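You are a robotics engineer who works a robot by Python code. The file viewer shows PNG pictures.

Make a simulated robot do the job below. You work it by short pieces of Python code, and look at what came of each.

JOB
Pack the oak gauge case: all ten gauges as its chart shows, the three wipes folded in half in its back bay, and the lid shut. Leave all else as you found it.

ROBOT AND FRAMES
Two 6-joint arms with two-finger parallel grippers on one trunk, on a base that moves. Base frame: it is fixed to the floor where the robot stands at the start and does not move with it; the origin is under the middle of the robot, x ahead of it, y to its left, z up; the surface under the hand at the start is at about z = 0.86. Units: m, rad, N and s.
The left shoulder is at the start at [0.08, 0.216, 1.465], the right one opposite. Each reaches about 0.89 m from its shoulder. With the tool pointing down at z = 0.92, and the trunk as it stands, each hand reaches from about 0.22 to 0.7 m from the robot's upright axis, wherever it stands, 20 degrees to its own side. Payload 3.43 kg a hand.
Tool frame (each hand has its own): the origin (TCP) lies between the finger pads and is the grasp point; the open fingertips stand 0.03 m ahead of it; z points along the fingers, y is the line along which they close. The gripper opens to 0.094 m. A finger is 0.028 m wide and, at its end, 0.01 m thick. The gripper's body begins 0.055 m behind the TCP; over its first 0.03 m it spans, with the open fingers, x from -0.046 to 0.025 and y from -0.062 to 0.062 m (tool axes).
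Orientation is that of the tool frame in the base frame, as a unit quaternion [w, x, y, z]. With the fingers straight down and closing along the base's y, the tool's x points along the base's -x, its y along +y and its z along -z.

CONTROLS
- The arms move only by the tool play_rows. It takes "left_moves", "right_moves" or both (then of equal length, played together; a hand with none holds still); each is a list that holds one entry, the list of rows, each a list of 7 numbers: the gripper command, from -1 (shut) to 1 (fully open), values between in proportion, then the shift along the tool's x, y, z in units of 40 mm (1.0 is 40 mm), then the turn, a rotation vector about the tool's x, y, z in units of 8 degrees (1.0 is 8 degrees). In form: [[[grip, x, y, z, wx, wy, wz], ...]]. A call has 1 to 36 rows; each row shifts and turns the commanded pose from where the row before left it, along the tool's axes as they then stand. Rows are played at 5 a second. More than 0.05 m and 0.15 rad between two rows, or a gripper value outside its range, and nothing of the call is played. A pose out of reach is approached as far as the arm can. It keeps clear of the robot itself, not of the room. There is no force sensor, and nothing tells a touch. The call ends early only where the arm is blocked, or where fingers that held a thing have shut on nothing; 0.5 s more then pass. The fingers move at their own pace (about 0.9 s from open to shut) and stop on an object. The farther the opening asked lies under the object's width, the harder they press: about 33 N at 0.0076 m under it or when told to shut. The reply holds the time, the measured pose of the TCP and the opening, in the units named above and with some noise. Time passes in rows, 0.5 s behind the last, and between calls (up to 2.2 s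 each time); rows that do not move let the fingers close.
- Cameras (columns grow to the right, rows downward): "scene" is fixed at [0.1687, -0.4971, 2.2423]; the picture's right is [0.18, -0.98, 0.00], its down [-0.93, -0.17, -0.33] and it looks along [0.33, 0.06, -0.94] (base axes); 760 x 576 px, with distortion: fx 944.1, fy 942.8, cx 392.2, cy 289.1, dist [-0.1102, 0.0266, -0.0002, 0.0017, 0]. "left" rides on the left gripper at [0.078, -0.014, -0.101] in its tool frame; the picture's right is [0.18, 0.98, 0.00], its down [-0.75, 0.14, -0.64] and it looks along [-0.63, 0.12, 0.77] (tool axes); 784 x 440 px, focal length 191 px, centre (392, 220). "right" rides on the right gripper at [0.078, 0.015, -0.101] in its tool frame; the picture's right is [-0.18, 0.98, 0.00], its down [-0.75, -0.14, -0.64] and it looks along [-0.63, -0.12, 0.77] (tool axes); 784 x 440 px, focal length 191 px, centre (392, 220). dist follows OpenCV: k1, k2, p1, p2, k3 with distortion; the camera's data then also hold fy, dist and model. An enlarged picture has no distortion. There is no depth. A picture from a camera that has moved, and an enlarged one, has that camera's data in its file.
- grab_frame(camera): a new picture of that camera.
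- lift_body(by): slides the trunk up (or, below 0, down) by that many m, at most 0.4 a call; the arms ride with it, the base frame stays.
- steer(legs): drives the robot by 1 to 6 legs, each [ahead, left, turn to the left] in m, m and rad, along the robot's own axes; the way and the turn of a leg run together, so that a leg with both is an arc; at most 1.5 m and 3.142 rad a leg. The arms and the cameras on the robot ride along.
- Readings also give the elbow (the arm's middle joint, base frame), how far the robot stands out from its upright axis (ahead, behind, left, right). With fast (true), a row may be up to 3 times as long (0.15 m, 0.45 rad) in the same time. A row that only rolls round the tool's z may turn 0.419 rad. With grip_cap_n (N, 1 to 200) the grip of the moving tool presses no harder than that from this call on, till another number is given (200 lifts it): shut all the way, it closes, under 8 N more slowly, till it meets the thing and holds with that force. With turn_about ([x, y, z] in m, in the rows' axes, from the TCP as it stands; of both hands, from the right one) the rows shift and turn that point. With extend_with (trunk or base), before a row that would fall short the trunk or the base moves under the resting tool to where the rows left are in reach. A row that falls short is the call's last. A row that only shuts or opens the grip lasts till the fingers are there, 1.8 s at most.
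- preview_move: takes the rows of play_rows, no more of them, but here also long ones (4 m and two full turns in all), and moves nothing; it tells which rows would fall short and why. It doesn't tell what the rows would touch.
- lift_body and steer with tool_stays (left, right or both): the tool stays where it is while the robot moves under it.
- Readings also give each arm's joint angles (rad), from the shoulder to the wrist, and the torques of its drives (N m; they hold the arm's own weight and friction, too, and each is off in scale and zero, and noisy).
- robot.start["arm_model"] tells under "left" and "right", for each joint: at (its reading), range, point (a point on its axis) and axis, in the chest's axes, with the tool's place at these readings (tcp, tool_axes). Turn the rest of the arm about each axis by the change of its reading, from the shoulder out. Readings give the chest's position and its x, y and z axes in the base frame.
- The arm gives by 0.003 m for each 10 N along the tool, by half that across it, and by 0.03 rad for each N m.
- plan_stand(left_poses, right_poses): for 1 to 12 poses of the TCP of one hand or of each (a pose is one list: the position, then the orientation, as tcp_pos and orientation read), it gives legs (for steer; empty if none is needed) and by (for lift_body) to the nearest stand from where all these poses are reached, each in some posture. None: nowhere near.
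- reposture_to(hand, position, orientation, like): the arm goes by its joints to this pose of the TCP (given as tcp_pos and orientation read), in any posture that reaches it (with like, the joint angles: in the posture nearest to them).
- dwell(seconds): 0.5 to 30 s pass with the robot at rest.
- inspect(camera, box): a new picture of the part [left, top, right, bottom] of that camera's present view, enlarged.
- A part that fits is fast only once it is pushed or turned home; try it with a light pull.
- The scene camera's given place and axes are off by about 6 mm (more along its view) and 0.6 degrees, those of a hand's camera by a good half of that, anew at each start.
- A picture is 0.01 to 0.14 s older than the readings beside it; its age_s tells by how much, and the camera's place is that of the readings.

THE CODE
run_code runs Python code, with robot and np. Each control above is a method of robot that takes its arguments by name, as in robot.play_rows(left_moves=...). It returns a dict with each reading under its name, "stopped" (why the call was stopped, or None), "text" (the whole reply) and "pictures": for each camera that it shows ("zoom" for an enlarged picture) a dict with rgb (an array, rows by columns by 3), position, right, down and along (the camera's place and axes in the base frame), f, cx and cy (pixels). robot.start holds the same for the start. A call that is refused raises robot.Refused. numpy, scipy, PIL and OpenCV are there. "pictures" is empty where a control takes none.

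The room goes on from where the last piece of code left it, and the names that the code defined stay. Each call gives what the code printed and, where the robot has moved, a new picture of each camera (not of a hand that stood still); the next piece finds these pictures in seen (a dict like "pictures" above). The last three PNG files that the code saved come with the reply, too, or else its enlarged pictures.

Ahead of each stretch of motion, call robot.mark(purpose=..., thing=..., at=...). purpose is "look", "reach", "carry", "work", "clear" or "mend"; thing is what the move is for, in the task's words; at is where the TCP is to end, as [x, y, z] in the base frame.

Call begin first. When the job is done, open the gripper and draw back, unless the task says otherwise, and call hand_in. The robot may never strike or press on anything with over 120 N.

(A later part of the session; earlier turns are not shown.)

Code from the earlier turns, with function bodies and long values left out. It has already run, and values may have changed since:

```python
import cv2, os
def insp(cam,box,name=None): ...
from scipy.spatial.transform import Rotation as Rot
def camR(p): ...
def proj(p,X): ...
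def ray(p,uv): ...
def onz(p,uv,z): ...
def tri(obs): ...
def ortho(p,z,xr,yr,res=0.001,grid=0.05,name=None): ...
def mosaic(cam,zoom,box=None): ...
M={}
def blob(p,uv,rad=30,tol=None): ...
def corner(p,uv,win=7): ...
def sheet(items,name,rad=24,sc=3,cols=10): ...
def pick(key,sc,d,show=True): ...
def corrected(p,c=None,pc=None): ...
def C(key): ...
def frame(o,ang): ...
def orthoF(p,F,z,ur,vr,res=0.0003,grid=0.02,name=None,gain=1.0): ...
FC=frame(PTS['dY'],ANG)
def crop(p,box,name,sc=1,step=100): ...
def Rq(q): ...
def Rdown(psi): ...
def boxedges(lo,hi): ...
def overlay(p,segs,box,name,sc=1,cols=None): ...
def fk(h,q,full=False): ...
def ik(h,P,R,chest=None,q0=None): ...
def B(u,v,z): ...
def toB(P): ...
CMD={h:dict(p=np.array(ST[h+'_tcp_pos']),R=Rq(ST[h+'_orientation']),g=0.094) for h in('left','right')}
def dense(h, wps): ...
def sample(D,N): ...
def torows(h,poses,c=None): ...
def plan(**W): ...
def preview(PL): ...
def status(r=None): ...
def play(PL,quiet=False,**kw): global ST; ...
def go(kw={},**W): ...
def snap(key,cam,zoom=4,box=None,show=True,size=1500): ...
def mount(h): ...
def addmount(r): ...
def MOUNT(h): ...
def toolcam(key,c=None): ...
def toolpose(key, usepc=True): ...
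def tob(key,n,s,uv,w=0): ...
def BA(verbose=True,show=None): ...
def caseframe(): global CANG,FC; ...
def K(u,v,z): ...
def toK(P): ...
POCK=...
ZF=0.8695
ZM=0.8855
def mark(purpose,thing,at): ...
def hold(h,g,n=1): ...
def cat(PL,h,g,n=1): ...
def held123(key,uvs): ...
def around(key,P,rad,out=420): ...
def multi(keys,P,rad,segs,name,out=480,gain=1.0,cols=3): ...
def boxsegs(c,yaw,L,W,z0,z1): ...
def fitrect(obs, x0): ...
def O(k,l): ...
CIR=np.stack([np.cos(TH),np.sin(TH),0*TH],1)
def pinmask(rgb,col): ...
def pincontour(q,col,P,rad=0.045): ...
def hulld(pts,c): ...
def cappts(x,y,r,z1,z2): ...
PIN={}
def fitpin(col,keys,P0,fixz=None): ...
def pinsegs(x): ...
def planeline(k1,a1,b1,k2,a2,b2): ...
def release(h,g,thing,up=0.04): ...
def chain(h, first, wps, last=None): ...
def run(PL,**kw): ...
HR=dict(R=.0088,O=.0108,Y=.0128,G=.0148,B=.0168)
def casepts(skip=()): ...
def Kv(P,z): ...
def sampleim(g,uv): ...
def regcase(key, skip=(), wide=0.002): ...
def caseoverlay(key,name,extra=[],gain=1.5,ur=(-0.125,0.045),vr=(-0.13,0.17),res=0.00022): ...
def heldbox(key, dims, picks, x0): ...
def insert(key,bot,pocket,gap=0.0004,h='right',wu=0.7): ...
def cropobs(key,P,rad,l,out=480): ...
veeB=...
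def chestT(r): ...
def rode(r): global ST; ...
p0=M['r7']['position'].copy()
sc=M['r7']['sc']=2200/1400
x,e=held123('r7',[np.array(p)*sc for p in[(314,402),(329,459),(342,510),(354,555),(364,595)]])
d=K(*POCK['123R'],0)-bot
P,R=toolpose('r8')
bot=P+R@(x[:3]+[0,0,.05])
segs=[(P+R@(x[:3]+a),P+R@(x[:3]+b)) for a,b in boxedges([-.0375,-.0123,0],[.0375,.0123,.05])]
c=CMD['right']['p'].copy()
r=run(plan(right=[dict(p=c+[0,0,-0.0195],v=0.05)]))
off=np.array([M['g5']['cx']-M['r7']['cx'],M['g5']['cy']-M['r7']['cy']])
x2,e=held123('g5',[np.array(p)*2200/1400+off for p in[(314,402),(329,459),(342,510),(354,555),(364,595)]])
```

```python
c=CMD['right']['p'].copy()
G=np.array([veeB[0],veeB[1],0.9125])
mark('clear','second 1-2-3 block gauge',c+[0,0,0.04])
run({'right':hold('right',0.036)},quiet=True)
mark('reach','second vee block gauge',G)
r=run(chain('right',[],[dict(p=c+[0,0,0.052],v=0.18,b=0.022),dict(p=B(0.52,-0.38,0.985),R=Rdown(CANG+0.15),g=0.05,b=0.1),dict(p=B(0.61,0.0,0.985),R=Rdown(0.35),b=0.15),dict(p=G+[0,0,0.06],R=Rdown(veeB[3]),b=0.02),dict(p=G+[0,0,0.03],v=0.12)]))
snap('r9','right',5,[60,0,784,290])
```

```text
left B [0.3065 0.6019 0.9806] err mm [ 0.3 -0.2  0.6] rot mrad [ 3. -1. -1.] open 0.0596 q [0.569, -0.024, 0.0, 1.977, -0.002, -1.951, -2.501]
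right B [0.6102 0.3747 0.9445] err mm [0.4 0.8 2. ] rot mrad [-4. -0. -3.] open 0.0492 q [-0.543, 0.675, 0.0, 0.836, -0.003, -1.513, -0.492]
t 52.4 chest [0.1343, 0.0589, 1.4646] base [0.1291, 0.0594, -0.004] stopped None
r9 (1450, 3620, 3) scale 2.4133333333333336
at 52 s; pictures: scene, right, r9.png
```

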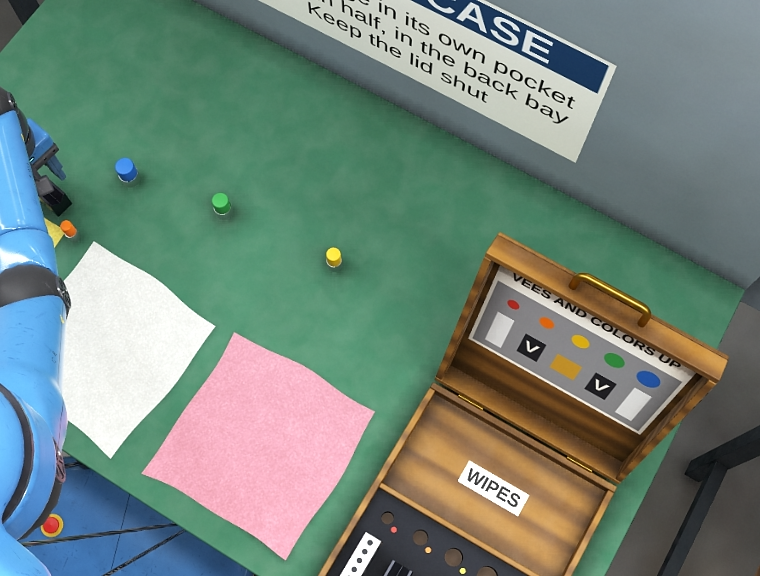

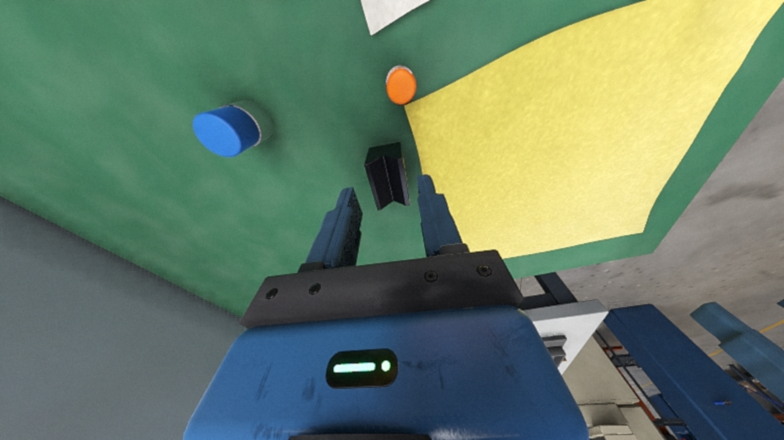

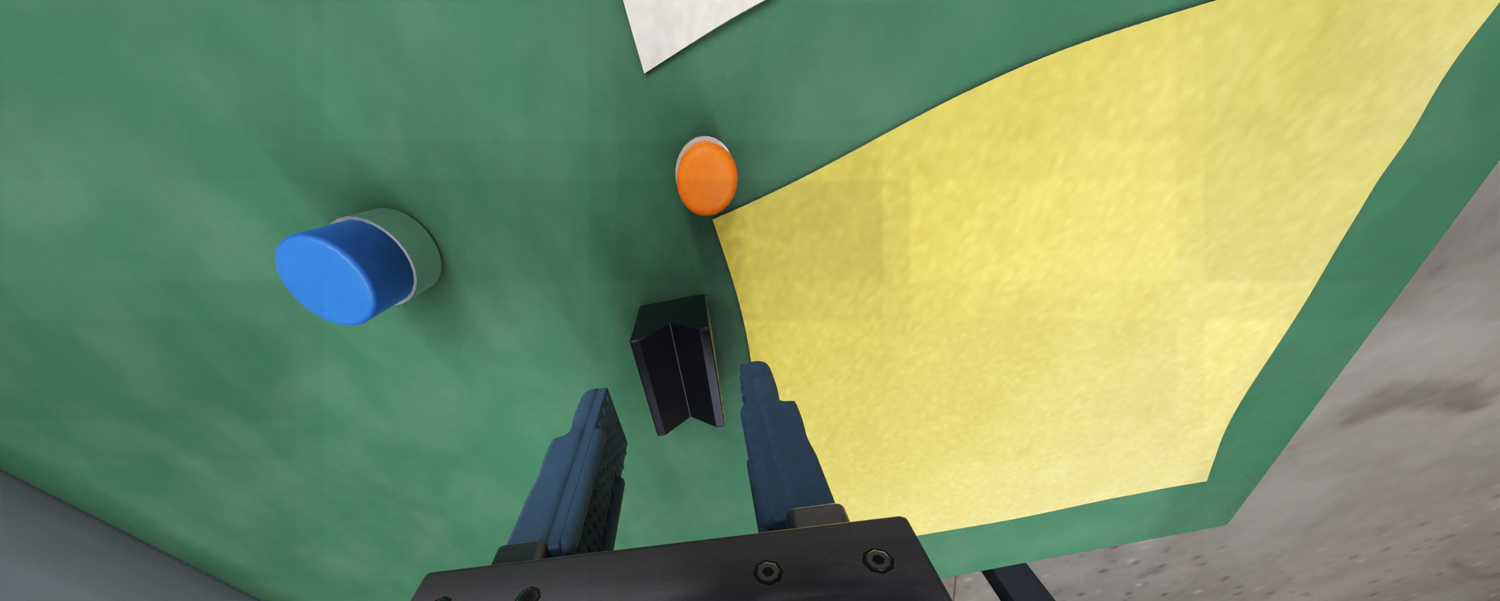

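```python
sc=M['r9']['sc']; q=corrected(M['r9'])
cs=onz(q,np.array([(631,340),(711,327),(724,427),(659,436)])*sc,0.8997); cen=cs.mean(0); dv=(cs[2]+cs[3]-cs[0]-cs[1])
yaw=np.arctan2(dv[1],dv[0]); P,R=toolpose('r9',False); print(cen,veeB[:3],np.degrees(yaw),'tool',P,np.linalg.norm(cs[0]-cs[1]),np.linalg.norm(cs[1]-cs[2]))
G=CMD['right']['p']+(np.r_[cen[:2],0.9135]-P)
r=run(chain('right',[],[dict(p=G+[0,0,0.02],v=0.12,b=0.008),dict(p=G,v=0.12)],0.0))
assert 0.028<r['right_opening']<0.034
T=K(POCK['veeR'][0]+.0006,POCK['veeR'][1]-.0018,0.9135+0.0255+0.011)
mark('carry','second vee block gauge',K(*POCK['veeR'],0.923))
r=run(plan(right=[dict(p=G+[0,0,0.072],v=0.15,b=0.018),dict(p=B(0.61,0.0,0.992),R=Rdown(0.3),b=0.15),dict(p=B(0.50,-0.42,0.99),R=Rdown(CANG+0.003),b=0.1),dict(p=T+[0,0,0.035],b=0.012),dict(p=T,v=0.1)]))
snap('r10','right',5,[240,50,680,290],size=1400)
```

```text
[0.7038 0.1353 0.8997] [0.7028 0.1343 0.8988] 58.41778136684193 tool [0.7043 0.1348 0.9446] 0.03145597870544837 0.04733937724439904
left B [0.3062 0.6026 0.9804] err mm [0.3 0.5 0.4] rot mrad [ 3. -1. -1.] open 0.0596 q [0.569, -0.024, 0.0, 1.977, -0.002, -1.951, -2.501]
right B [0.61   0.3758 0.9127] err mm [1.  1.3 1.3] rot mrad [-3. -2. -3.] open 0.0318 q [-0.543, 0.716, 0.0, 0.66, -0.003, -1.375, -0.492]
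t 54.7 chest [0.1345, 0.0596, 1.4647] base [0.1291, 0.0595, -0.004] stopped None
left B [0.3066 0.6016 0.9808] err mm [ 0.3 -0.6  0.8] rot mrad [ 3. -1. -1.] open 0.0596 q [0.569, -0.024, 0.0, 1.977, -0.002, -1.951, -2.501]
right B [ 0.3777 -0.5157  0.9514] err mm [-0.7  1.4  1.4] rot mrad [-4. -1. -2.] open 0.0318 q [1.66, 0.297, 0.0, 1.478, 0.0, -1.77, -1.299]
t 60.9 chest [0.1344, 0.0582, 1.4646] base [0.1291, 0.0595, -0.004] stopped None
r10 (1200, 2200, 3) scale 1.5714285714285714
at 61 s; pictures: scene, right, r10.png
```

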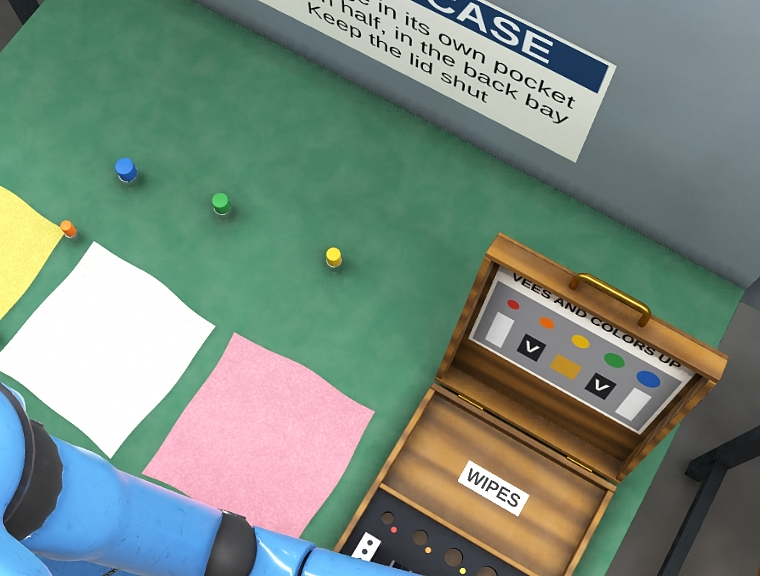

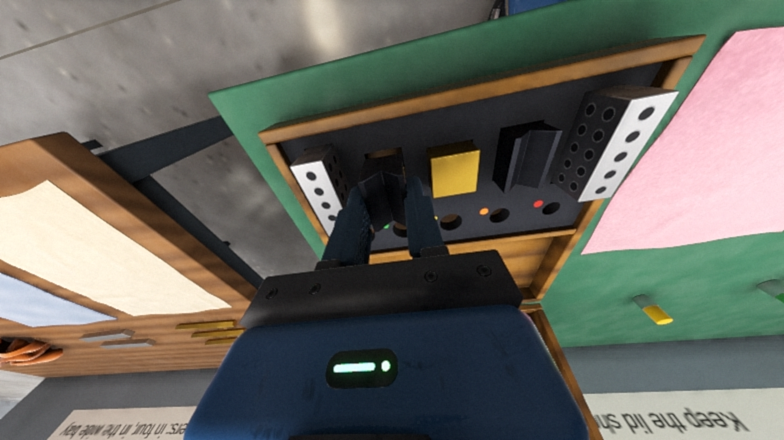

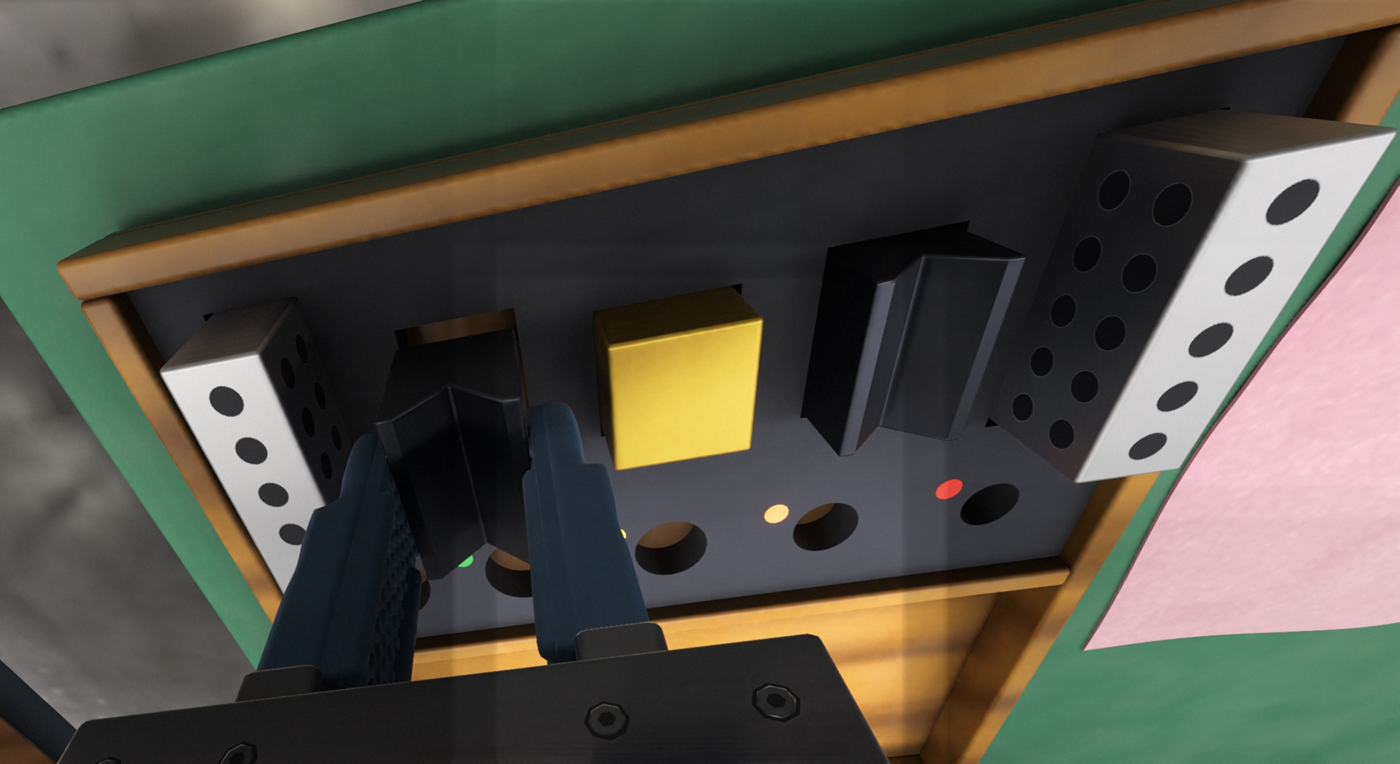

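```python
regcase('r10',['123L','cube','veeL','123R'],wide=0.003)
bot,segs=heldbox('r10',(.047,.031,.040),[((1,-1,-1),(376,423)),((1,1,-1),(521,398)),((1,-1,1),(399,350)),((1,1,1),(513,328)),((-1,-1,-1),(429,580))],[0,0,0.033])
caseoverlay('r10','a.png',segs,gain=2.2); print(POCK['veeR'])
```

```text
r10 edges 115 inl 106 shift uvz mm [-0.7   0.51 -1.91] rot mrad [ 3.6 -9.5  2.1]
held [ 0.46  0.15 33.32 -7.99] res 1.6
bottom K [-0.0622 -0.0392  0.897 ] yaw err deg 0.05 tilt [ 0.0168 -0.0054]
(-0.062, -0.039650000000000005)
at 61 s; pictures: a.png
```

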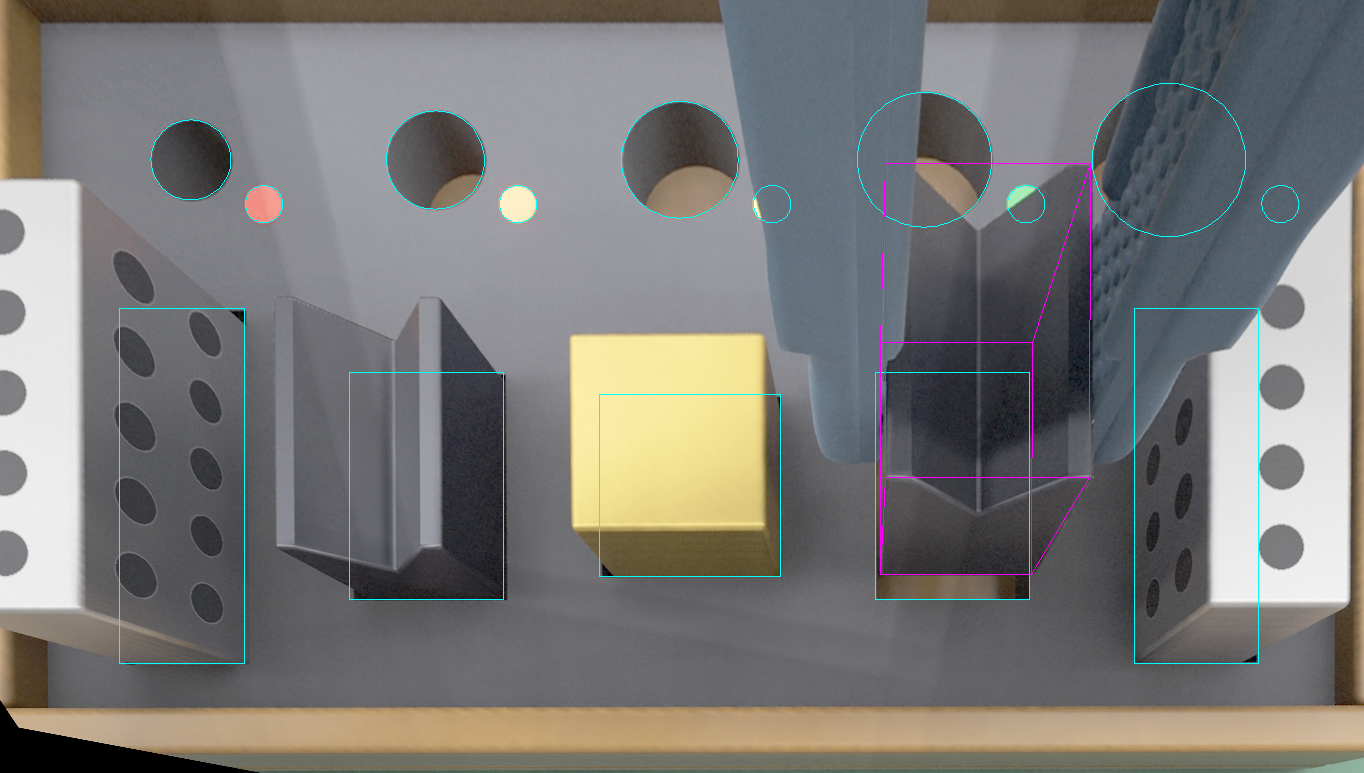

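```python
c=CMD['right']['p'].copy(); d=FC[1]*0.0001+FC[2]*(-0.0005)
r=run(plan(right=[dict(p=c+d+[0,0,-0.006],v=0.06,b=0.003),dict(p=c+d+[0,0,-0.0278],v=0.05)])); print(r['right_joint torques'])
snap('g6','right',5,[300,90,460,270],size=600)
fitpin('O',['s1','l0','l1','r0','r9'],PIN['O']); fitpin('B',['s1','l0','l1','r0','r6','r9'],PIN['B'])
```

```text
left B [0.3065 0.6016 0.9808] err mm [ 0.2 -0.5  0.8] rot mrad [ 3. -1. -1.] open 0.0596 q [0.569, -0.024, 0.0, 1.977, -0.002, -1.951, -2.501]
right B [ 0.378  -0.5163  0.923 ] err mm [-0.6  1.3  0.8] rot mrad [-4. -1. -2.] open 0.0318 q [1.66, 0.293, 0.0, 1.393, 0.0, -1.682, -1.297]
t 61.9 chest [0.1342, 0.0582, 1.4646] base [0.1291, 0.0595, -0.004] stopped None
[-1.03, 16.08, 0.28, 9.72, -0.15, -0.05, 0.11]
g6 (900, 800, 3) scale 1.3333333333333333
O [0.6481 0.0853 0.009  0.8816 0.9076] B [0.5762 0.3087] med res 0.57
B [0.7647 0.0225 0.0147 0.8814 0.9071] B [0.7075 0.2911] med res 1.11
at 62 s; pictures: scene, right, g6.png
```

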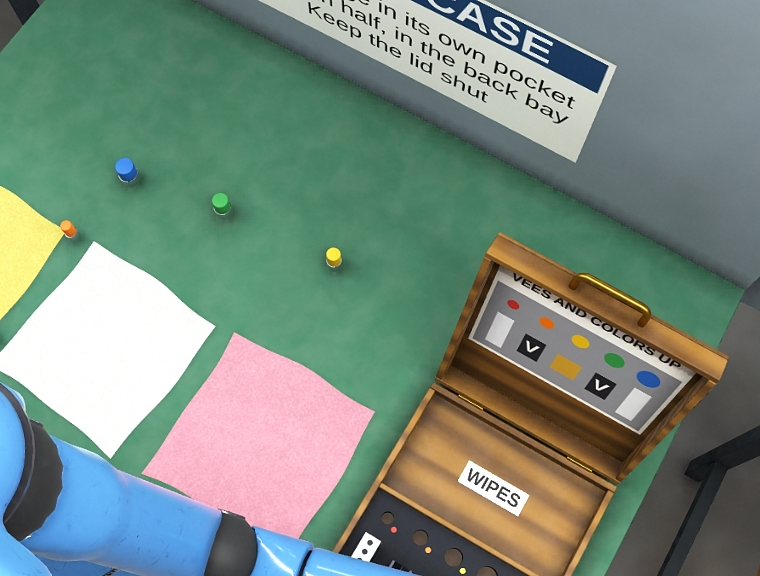

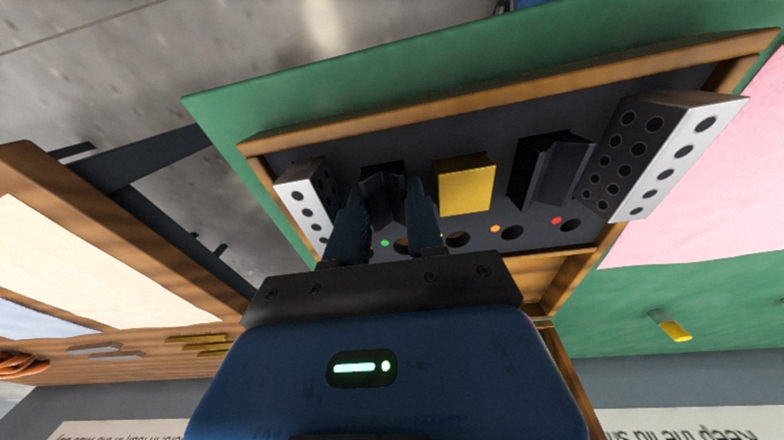

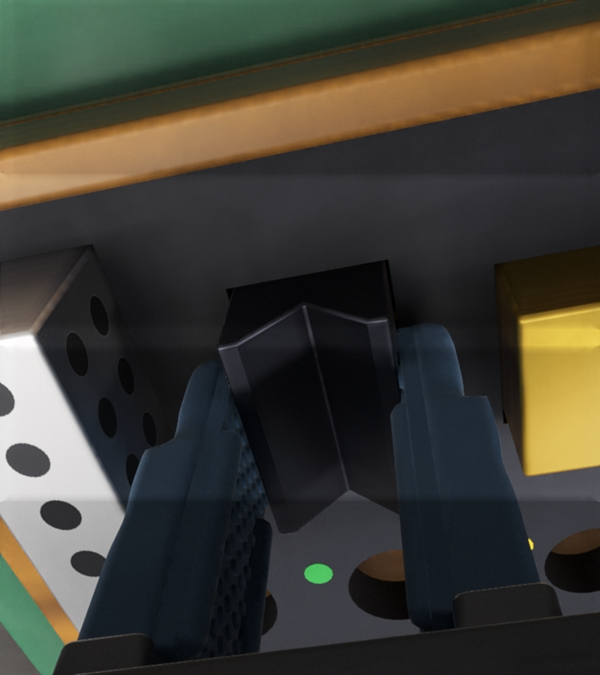

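```python
fitpin('B',['s1','l0','l1','r0'],PIN['B'])
NM=dict(B='blue pin gauge',G='green pin gauge',Y='yellow pin gauge',O='orange pin gauge',R='red pin gauge')
RD=Rdown(CANG+0.003)
def pin_fetch(col,prev,gopen,out,back,off=(0,0),pre=(.0008,-.002)):
    c=CMD['right']['p'].copy(); G=np.r_[PIN[col][:2]+np.array(off),0.919]; D=2*PIN[col][2]
    mark('clear',prev,c+[0,0,0.04])
    run({'right':hold('right',gopen)},quiet=True)
    mark('reach',NM[col],G)
    r=run(chain('right',[],[dict(p=np.r_[c[:2],0.98],v=0.18,b=0.018)]+[dict(p=p,b=0.12,g=D+0.022) for p in out]+[dict(p=G+[0,0,0.055],R=RD,g=D+0.022,b=0.02),dict(p=G,v=0.12)],0.0),quiet=True)
    print('opening',r['right_opening'],'err',(np.array(r['right_tcp_pos'])-G)*1000)
    assert abs(r['right_opening']-D)<0.004
    T=K(POCK[col][0]+pre[0],POCK[col][1]+pre[1],0.919+0.0255+0.010)
    mark('carry',NM[col],K(*POCK[col],0.93))
    r=run(plan(right=[dict(p=G+[0,0,0.062],v=0.15,b=0.022)]+[dict(p=p,b=0.12) for p in back]+[dict(p=T+[0,0,0.028],b=0.012),dict(p=T,v=0.1)]))
pin_fetch('B','second vee block gauge',0.039,[B(0.53,-0.36,0.985),B(0.62,0.0,0.985)],[B(0.63,0.05,0.99),B(0.54,-0.38,0.988)])
snap('r11','right',5,[270,0,700,260],size=1300)
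```

```text
B [0.7632 0.0213 0.0147 0.8819 0.9077] B [0.7065 0.2895] med res 0.34
opening 0.0286 err [0.5573 0.4988 1.8   ]
left B [0.3064 0.6018 0.9807] err mm [ 0.2 -0.3  0.7] rot mrad [ 3. -1. -1.] open 0.0596 q [0.569, -0.024, 0.0, 1.977, -0.002, -1.951, -2.501]
right B [ 0.449  -0.5641  0.9556] err mm [-1.2  1.3  1.1] rot mrad [-4.  3. -4.] open 0.0286 q [1.553, 0.508, 0.0, 1.162, -0.002, -1.667, -1.189]
t 75.2 chest [0.1342, 0.0586, 1.4646] base [0.1291, 0.0595, -0.004] stopped None
r11 (1300, 2150, 3) scale 1.6538461538461537
at 75 s; pictures: scene, right, r11.png
```

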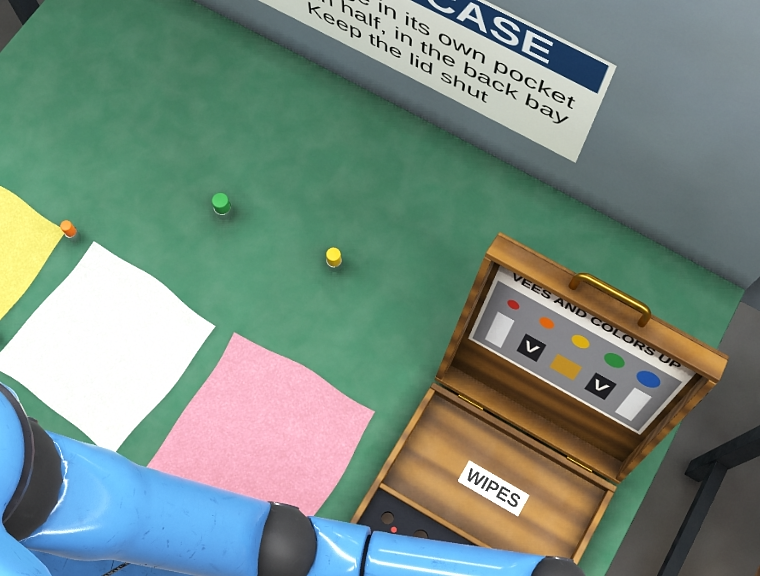

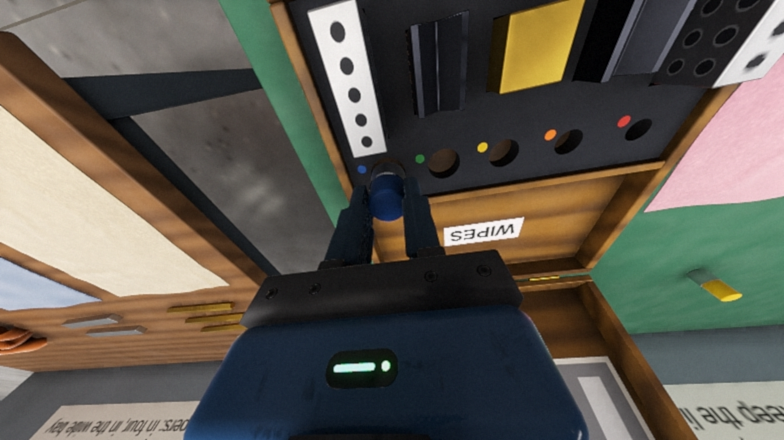

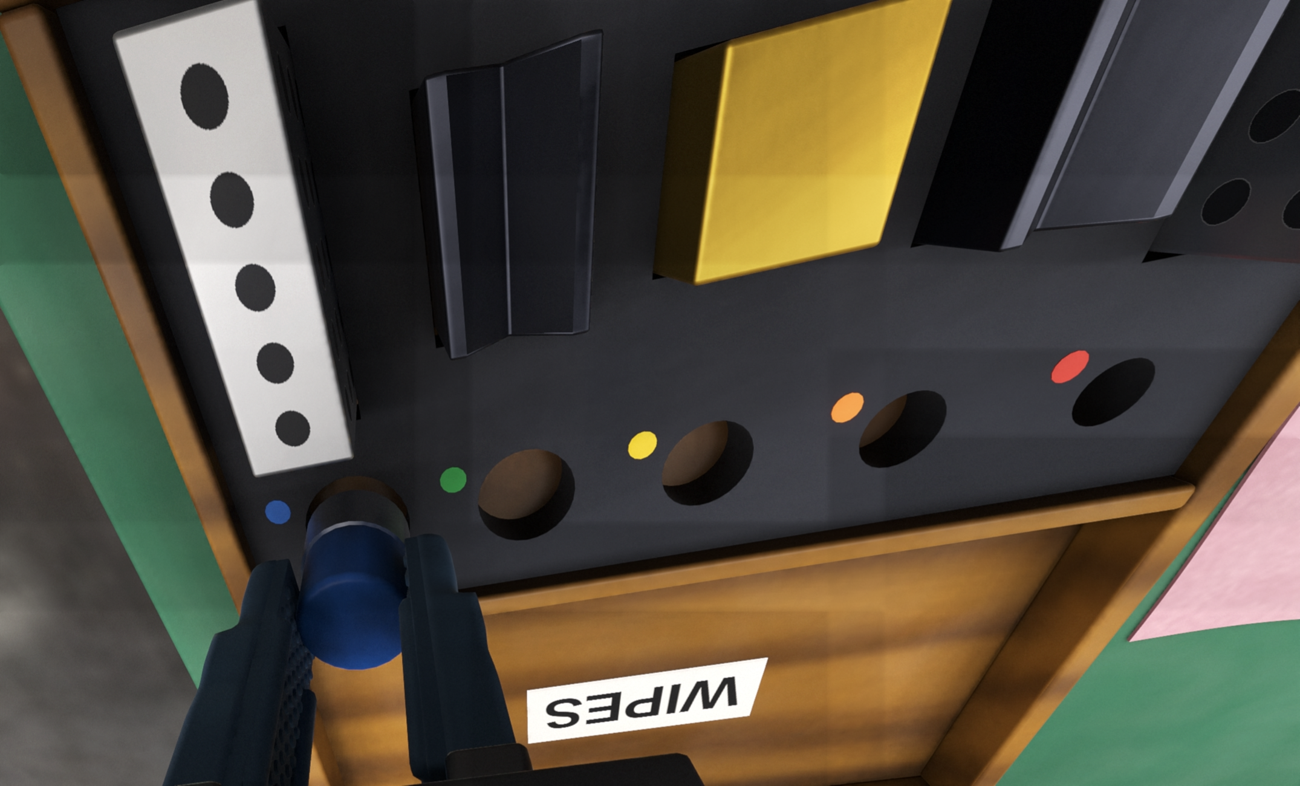

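```python
RS=dict(R=.0075,O=.0095,Y=.0115,G=.0135,B=.0155); RC={k:v-.0008 for k,v in RS.items()}
def pinmodel(x,col):
    # x: centre of the bottom (tool axes), tilt about y
    R=Rot.from_rotvec([0,x[3],0]).as_matrix()
    def arc(r,h,a0,a1,n=25):
        t=np.radians(np.linspace(a0,a1,n)); e=np.stack([np.cos(t),np.sin(t),0*t],1)
        return x[:3]+(e*r+[0,0,-h])@R.T
    return [arc(RS[col],0.0002,-45,65),arc(RC[col],0.022,-45,65),arc(RC[col]-.0004,0.0476,140,225)]
def heldpin(key,col,zb,name='b.png'):
    tc=toolcam(key); g=cv2.GaussianBlur(np.log(M[key]['rgb'].astype(np.float32)+10),(0,0),1.0)
    def score(x):
        s=0
        for a,w in zip(pinmodel(x,col),(1,1,1)):
            uv=proj(tc,a); t=np.gradient(uv,axis=0); n=np.stack([t[:,1],-t[:,0]],1); n/=np.linalg.norm(n,axis=1,keepdims=True)
            v=sampleim(g,np.stack([uv+1.2*n,uv-1.2*n],1)); s+=w*np.sqrt(np.linalg.norm(v[:,0]-v[:,1],axis=-1)).mean()
        return s
    best=max(((score(np.array([a,b,zb+c,t])),a,b,zb+c,t) for a in np.arange(-.003,.0031,.00025) for b in np.arange(-.0008,.00081,.0004) for c in(-.0008,-.0004,0,.0004) for t in(-.02,-.01,0,.01,.02)))
    x=np.array(best[1:]); print('held pin',(x*1000).round(2),round(best[0],2))
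    P,R=toolpose(key); bot=P+R@x[:3]; print('bottom K',toK(bot),'hole',POCK[col],'off mm',((toK(bot)[:2]-POCK[col])*1000).round(2),'told-cmd',(toB(toolpose(key,False)[0]-CMD['right']['p'])*1000).round(2))
    q=C(key); uv=proj(q,bot[None])[0]; box=(int(uv[0]-170),int(uv[1]-130),int(uv[0]+170),int(uv[1]+270))
    q=dict(q); q['rgb']=(255*(q['rgb']/255.)**0.5).astype(np.uint8)
    hole=Kv(np.vstack([CIR,CIR[:1]])[:,:2]*HR[col]+POCK[col],ZM)
    overlay(q,[P+a@R.T for a in pinmodel(x,col)]+[hole],box,name,2.4,[(255,0,255)]*3+[(0,255,255)])
    return bot
ALLR=['123L','cube','veeL','123R','veeR']
regcase('r11',ALLR,wide=0.003); bot=heldpin('r11','B',0.0608); caseoverlay('r11','a.png',gain=2)
```

```text
r11 edges 146 inl 125 shift uvz mm [-0.4   0.72 -0.39] rot mrad [ 2.2 -4.5  0.6]
held pin [  0.25   0.    61.2  -10.  ] 2.33
bottom K [ 0.0087 -0.0874  0.8943] hole (0.0097, -0.0873) off mm [-0.98 -0.07] told-cmd [-1.76  1.    1.07]
at 75 s; pictures: b.png, a.png
```

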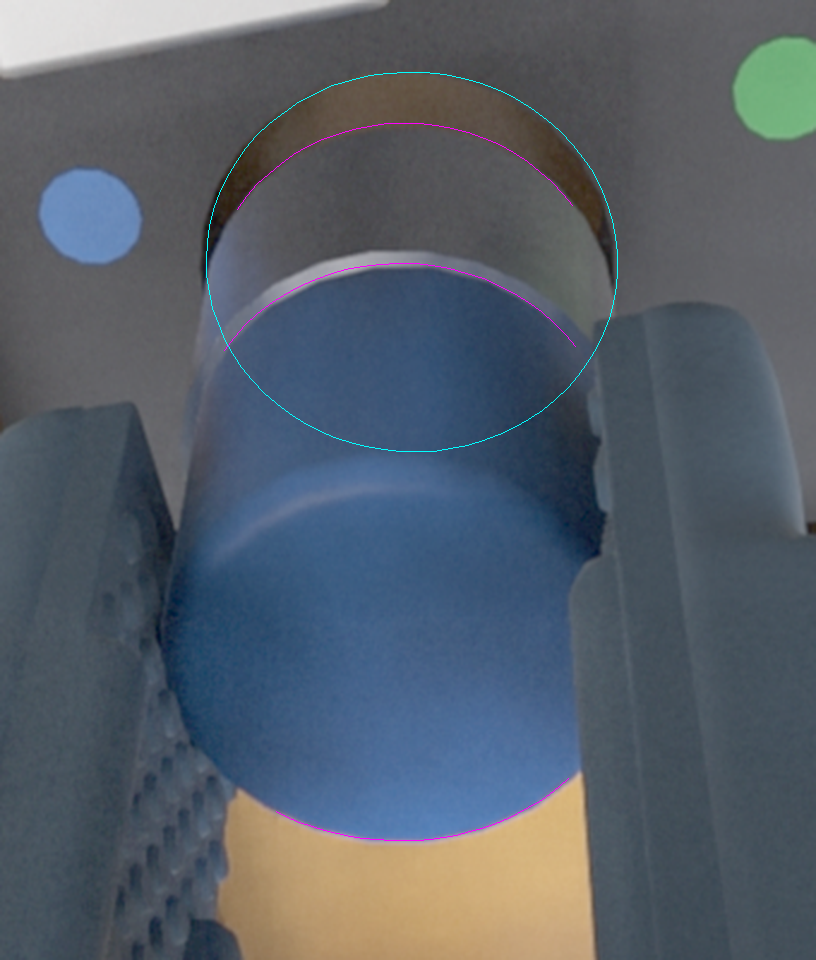

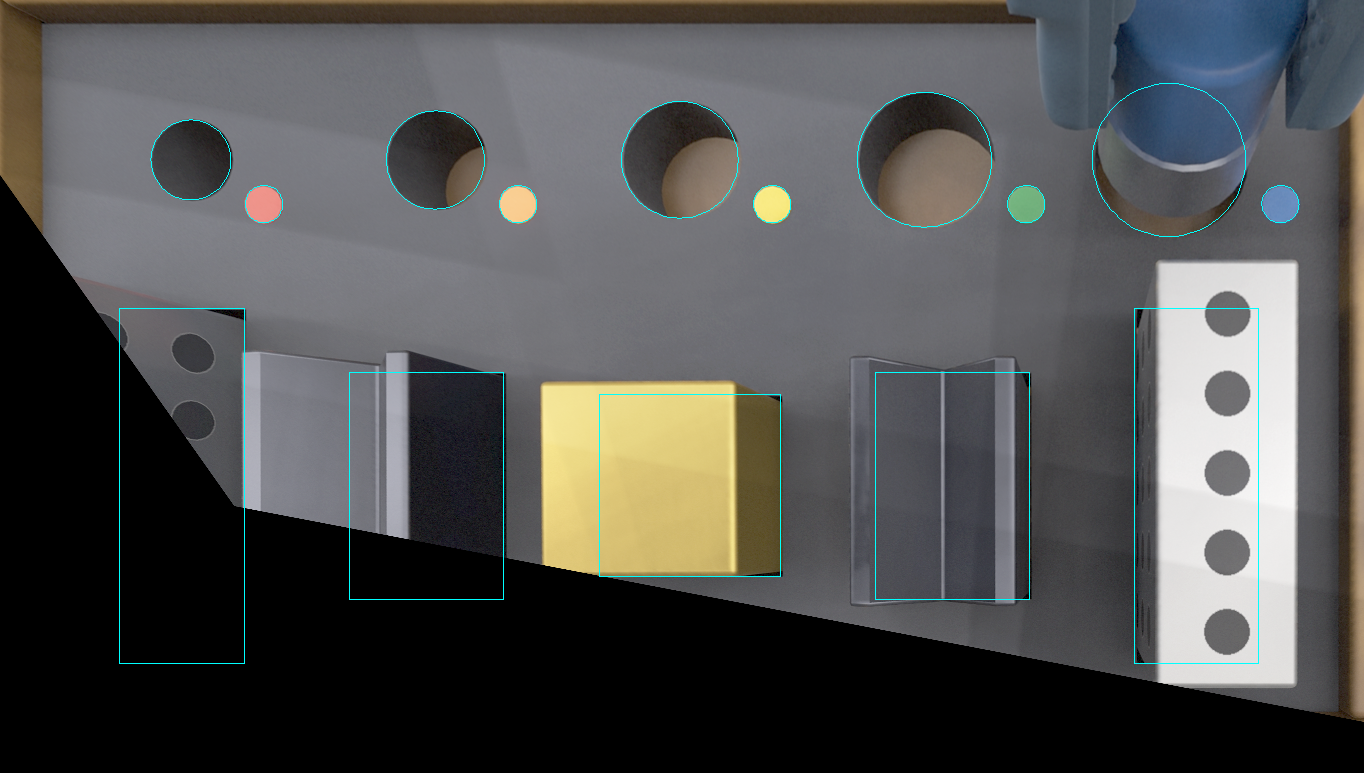

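```python
POCK['B']=(.0097,-.0876);POCK['G']=(.0097,-.0338);POCK['Y']=(.0097,.0201)
def pin_in(col,bot,key):
    c=CMD['right']['p'].copy(); d=K(*POCK[col],0)-bot; d[2]=0; dz=bot[2]-ZF-0.0002
    r=run(plan(right=[dict(p=c+d+[0,0,-0.005],v=0.05,b=0.002),dict(p=c+d+[0,0,-dz],v=0.05)])); print(r['right_joint torques'])
    snap('g','right',5,[310,140,466,228],size=700)
pin_in('B',bot,'r11')
```

```text
left B [0.3064 0.6018 0.9807] err mm [ 0.2 -0.3  0.7] rot mrad [ 3. -1. -1.] open 0.0596 q [0.569, -0.024, 0.0, 1.977, -0.002, -1.951, -2.501]
right B [ 0.4503 -0.5641  0.9309] err mm [-0.9  1.4  1. ] rot mrad [-4.  3. -6.] open 0.0286 q [1.55, 0.515, 0.0, 1.073, -0.002, -1.585, -1.187]
t 76.1 chest [0.1342, 0.0586, 1.4646] base [0.1291, 0.0595, -0.004] stopped None
[-1.19, 18.32, 0.34, 8.84, -0.18, -0.05, 0.16]
g (440, 784, 3) scale 1.12
at 76 s; pictures: scene, right, g.png
```

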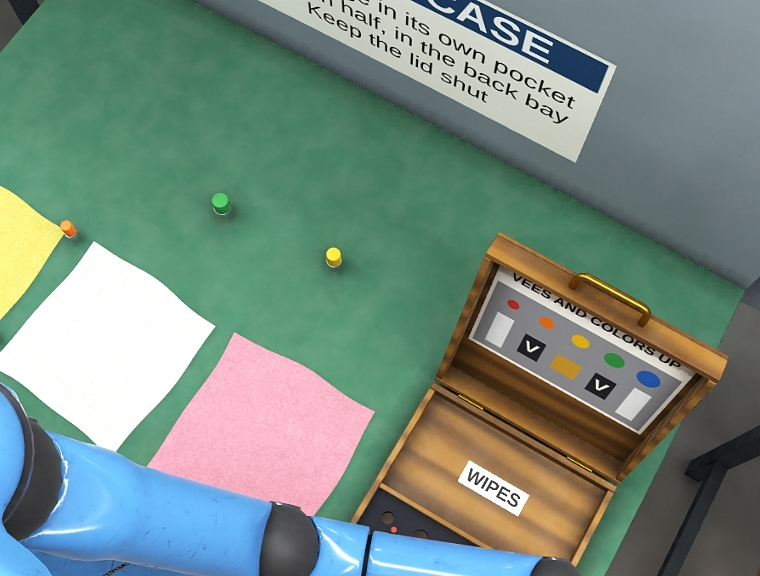

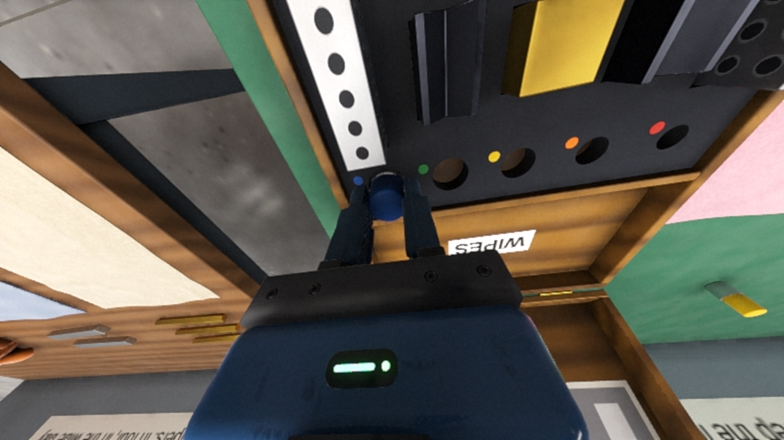

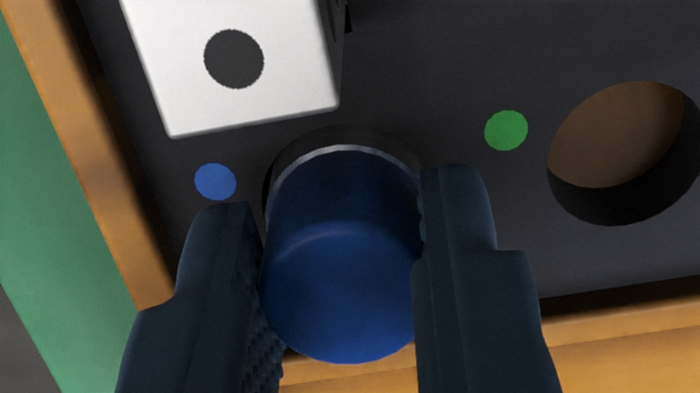

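```python
pin_fetch('G','blue pin gauge',0.04,[B(0.54,-0.33,0.985),B(0.65,-0.05,0.985)],[B(0.63,-0.1,0.988),B(0.53,-0.37,0.988)],off=(0.0003,0.0003),pre=(.0014,-.0019))
snap('r12','right',5,[300,70,650,250],size=1300,show=False)
regcase('r12',ALLR+['B'],wide=0.002); bot=heldpin('r12','G',0.0604)
```

```text
opening 0.0246 err [0.1548 0.8556 0.8   ]
left B [0.3066 0.6021 0.9805] err mm [ 0.5 -0.1  0.5] rot mrad [ 3. -1. -1.] open 0.0596 q [0.569, -0.024, 0.0, 1.977, 0.0, -1.951, -2.501]
right B [ 0.4499 -0.5108  0.9555] err mm [-1.2  1.   1. ] rot mrad [ 0.  2. -0.] open 0.0246 q [1.511, 0.36, 0.0, 1.398, -0.002, -1.758, -1.152]
t 86.8 chest [0.1346, 0.0589, 1.4646] base [0.1291, 0.0595, -0.004] stopped None
r12 (900, 1750, 3) scale 1.3461538461538463
r12 edges 133 inl 128 shift uvz mm [ 0.04  0.5  -0.11] rot mrad [ 2.3 -0.8  0.6]
held pin [ -1.   -0.4  60.8 -10. ] 2.26
bottom K [ 0.0105 -0.0344  0.8946] hole (0.0097, -0.0338) off mm [ 0.82 -0.64] told-cmd [-1.54  0.65  0.98]
at 87 s; pictures: scene, right, b.png
```

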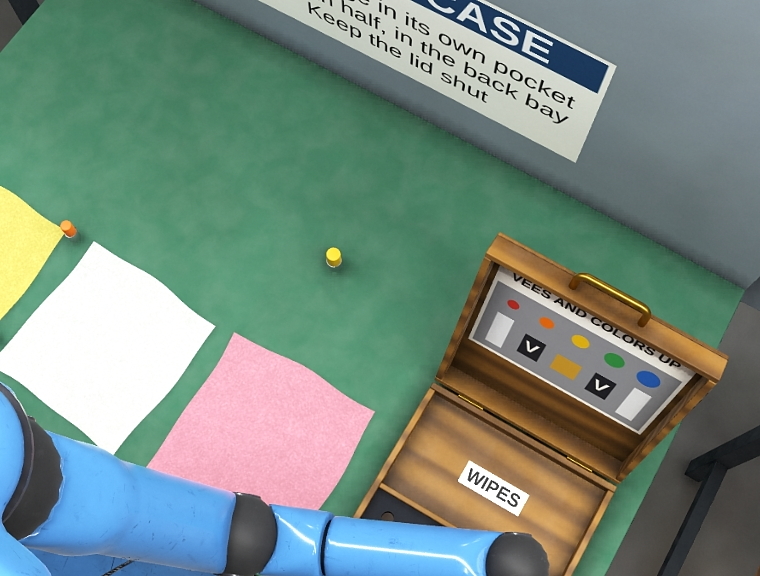

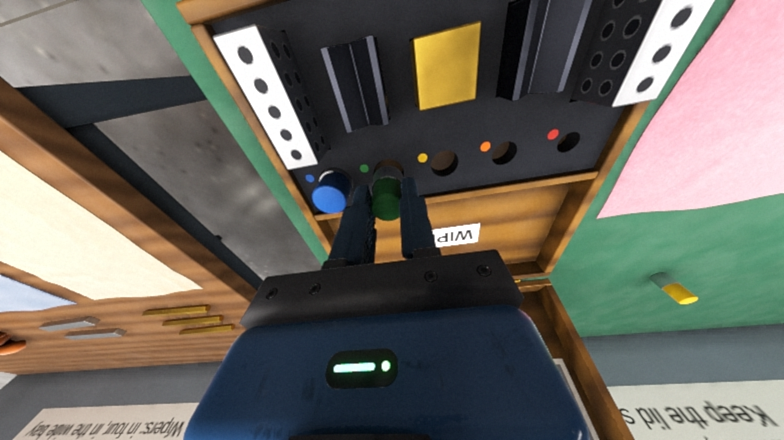

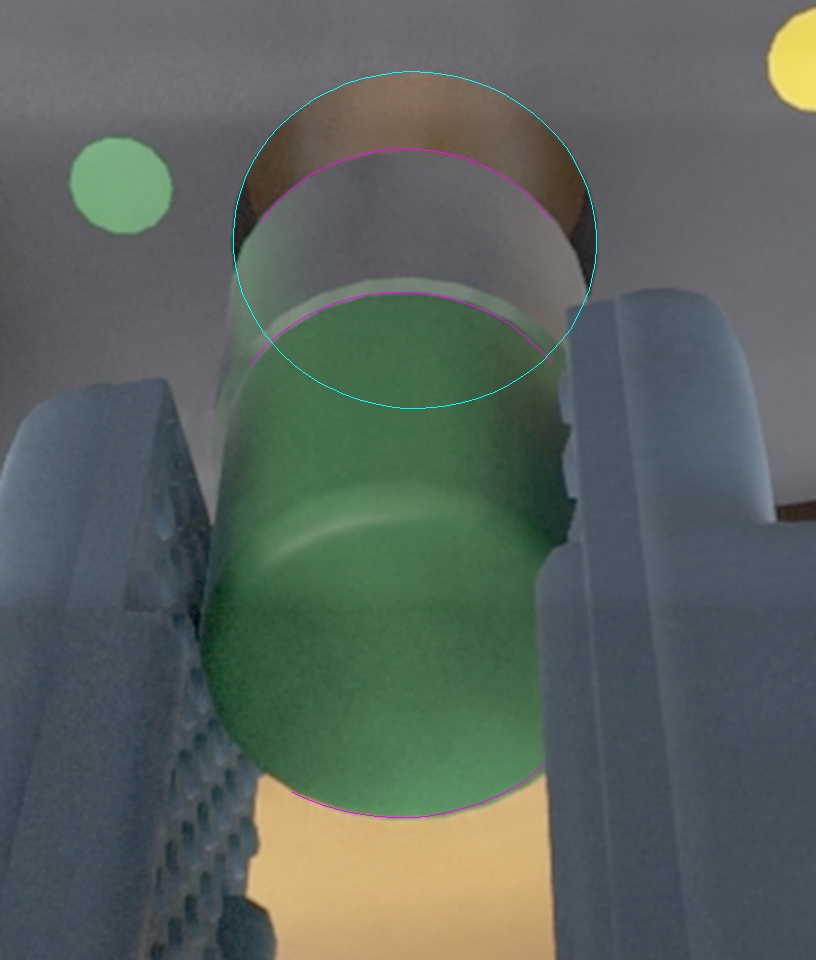

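```python
pin_in('G',bot+FC[2]*0.0003,'r12')
```

```text
left B [0.3064 0.6019 0.9807] err mm [ 0.2 -0.2  0.7] rot mrad [ 3. -1. -1.] open 0.0596 q [0.569, -0.024, 0.0, 1.977, -0.002, -1.951, -2.501]
right B [ 0.4492 -0.51    0.9312] err mm [-1.   1.3  1.6] rot mrad [ 0.  2. -0.] open 0.0246 q [1.511, 0.353, 0.0, 1.332, -0.002, -1.684, -1.152]
t 87.8 chest [0.1342, 0.0587, 1.4646] base [0.1291, 0.0595, -0.004] stopped None
[-1.03, 15.69, 0.33, 8.75, -0.14, -0.11, 0.1]
g (440, 784, 3) scale 1.12
at 88 s; pictures: scene, right, g.png
```

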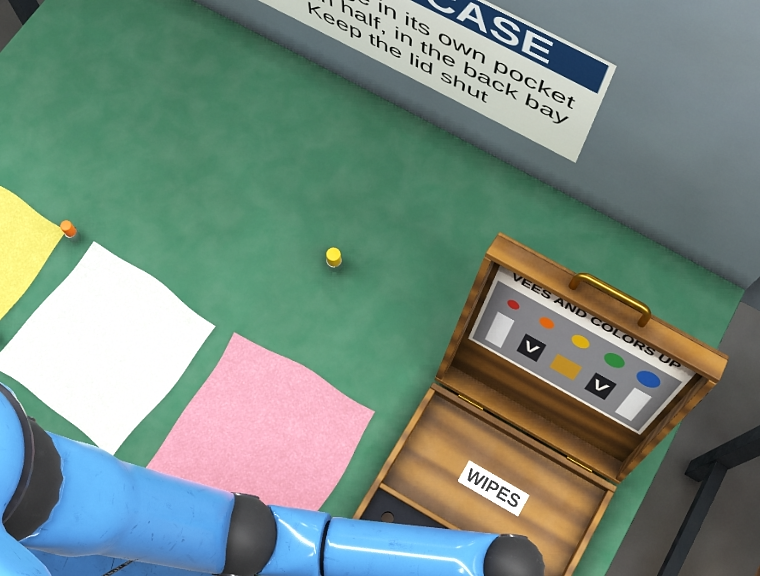

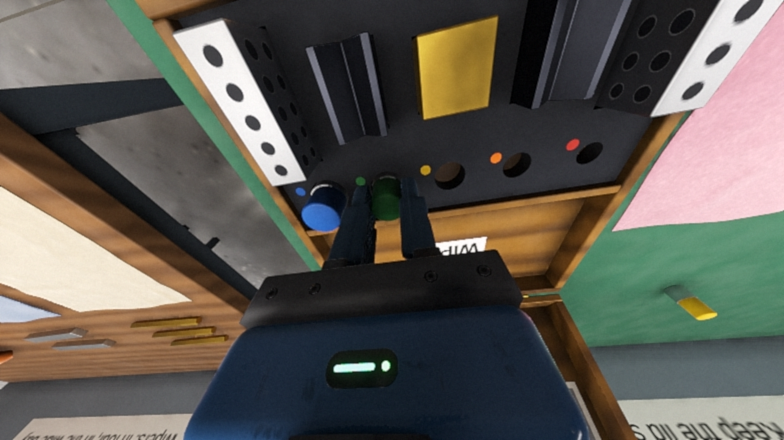

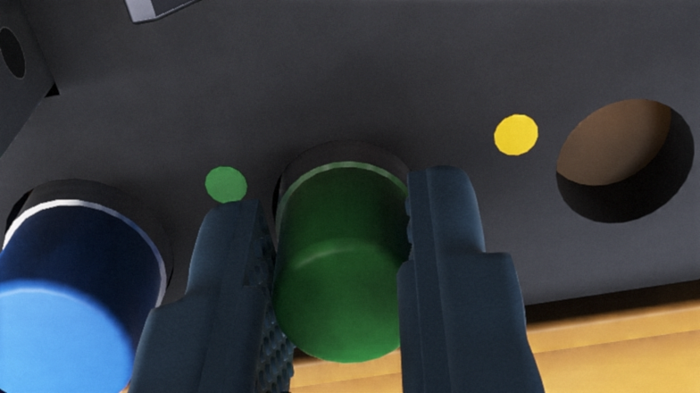

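```python
pin_fetch('Y','green pin gauge',0.034,[B(0.56,-0.28,0.983)],[B(0.55,-0.29,0.985)],off=(0.0005,0.0),pre=(.001,-.0013))
snap('r13','right',5,[260,70,610,250],size=1300,show=False)
regcase('r13',ALLR+['B','G'],wide=0.002); bot=heldpin('r13','Y',0.0602)
```

```text
opening 0.0208 err [-0.849   0.6574  0.8   ]
left B [0.3066 0.6022 0.9805] err mm [0.5 0.  0.5] rot mrad [ 3. -1. -1.] open 0.0596 q [0.569, -0.024, 0.0, 1.977, -0.002, -1.951, -2.501]
right B [ 0.4491 -0.456   0.9561] err mm [-1.7  1.5  1.6] rot mrad [-4.  1. -0.] open 0.0208 q [1.461, 0.215, 0.0, 1.607, -0.002, -1.819, -1.103]
t 97.0 chest [0.1346, 0.059, 1.4646] base [0.1291, 0.0595, -0.004] stopped None
r13 (900, 1750, 3) scale 1.3461538461538463
r13 edges 111 inl 107 shift uvz mm [ 0.26  0.15 -0.06] rot mrad [ 2.8 -0.3  0.5]
held pin [ -0.75   0.    60.2  -10.  ] 2.05
bottom K [0.0094 0.0203 0.8958] hole (0.0097, 0.0201) off mm [-0.31  0.2 ] told-cmd [-2.31  1.01  1.61]
at 97 s; pictures: scene, right, b.png
```

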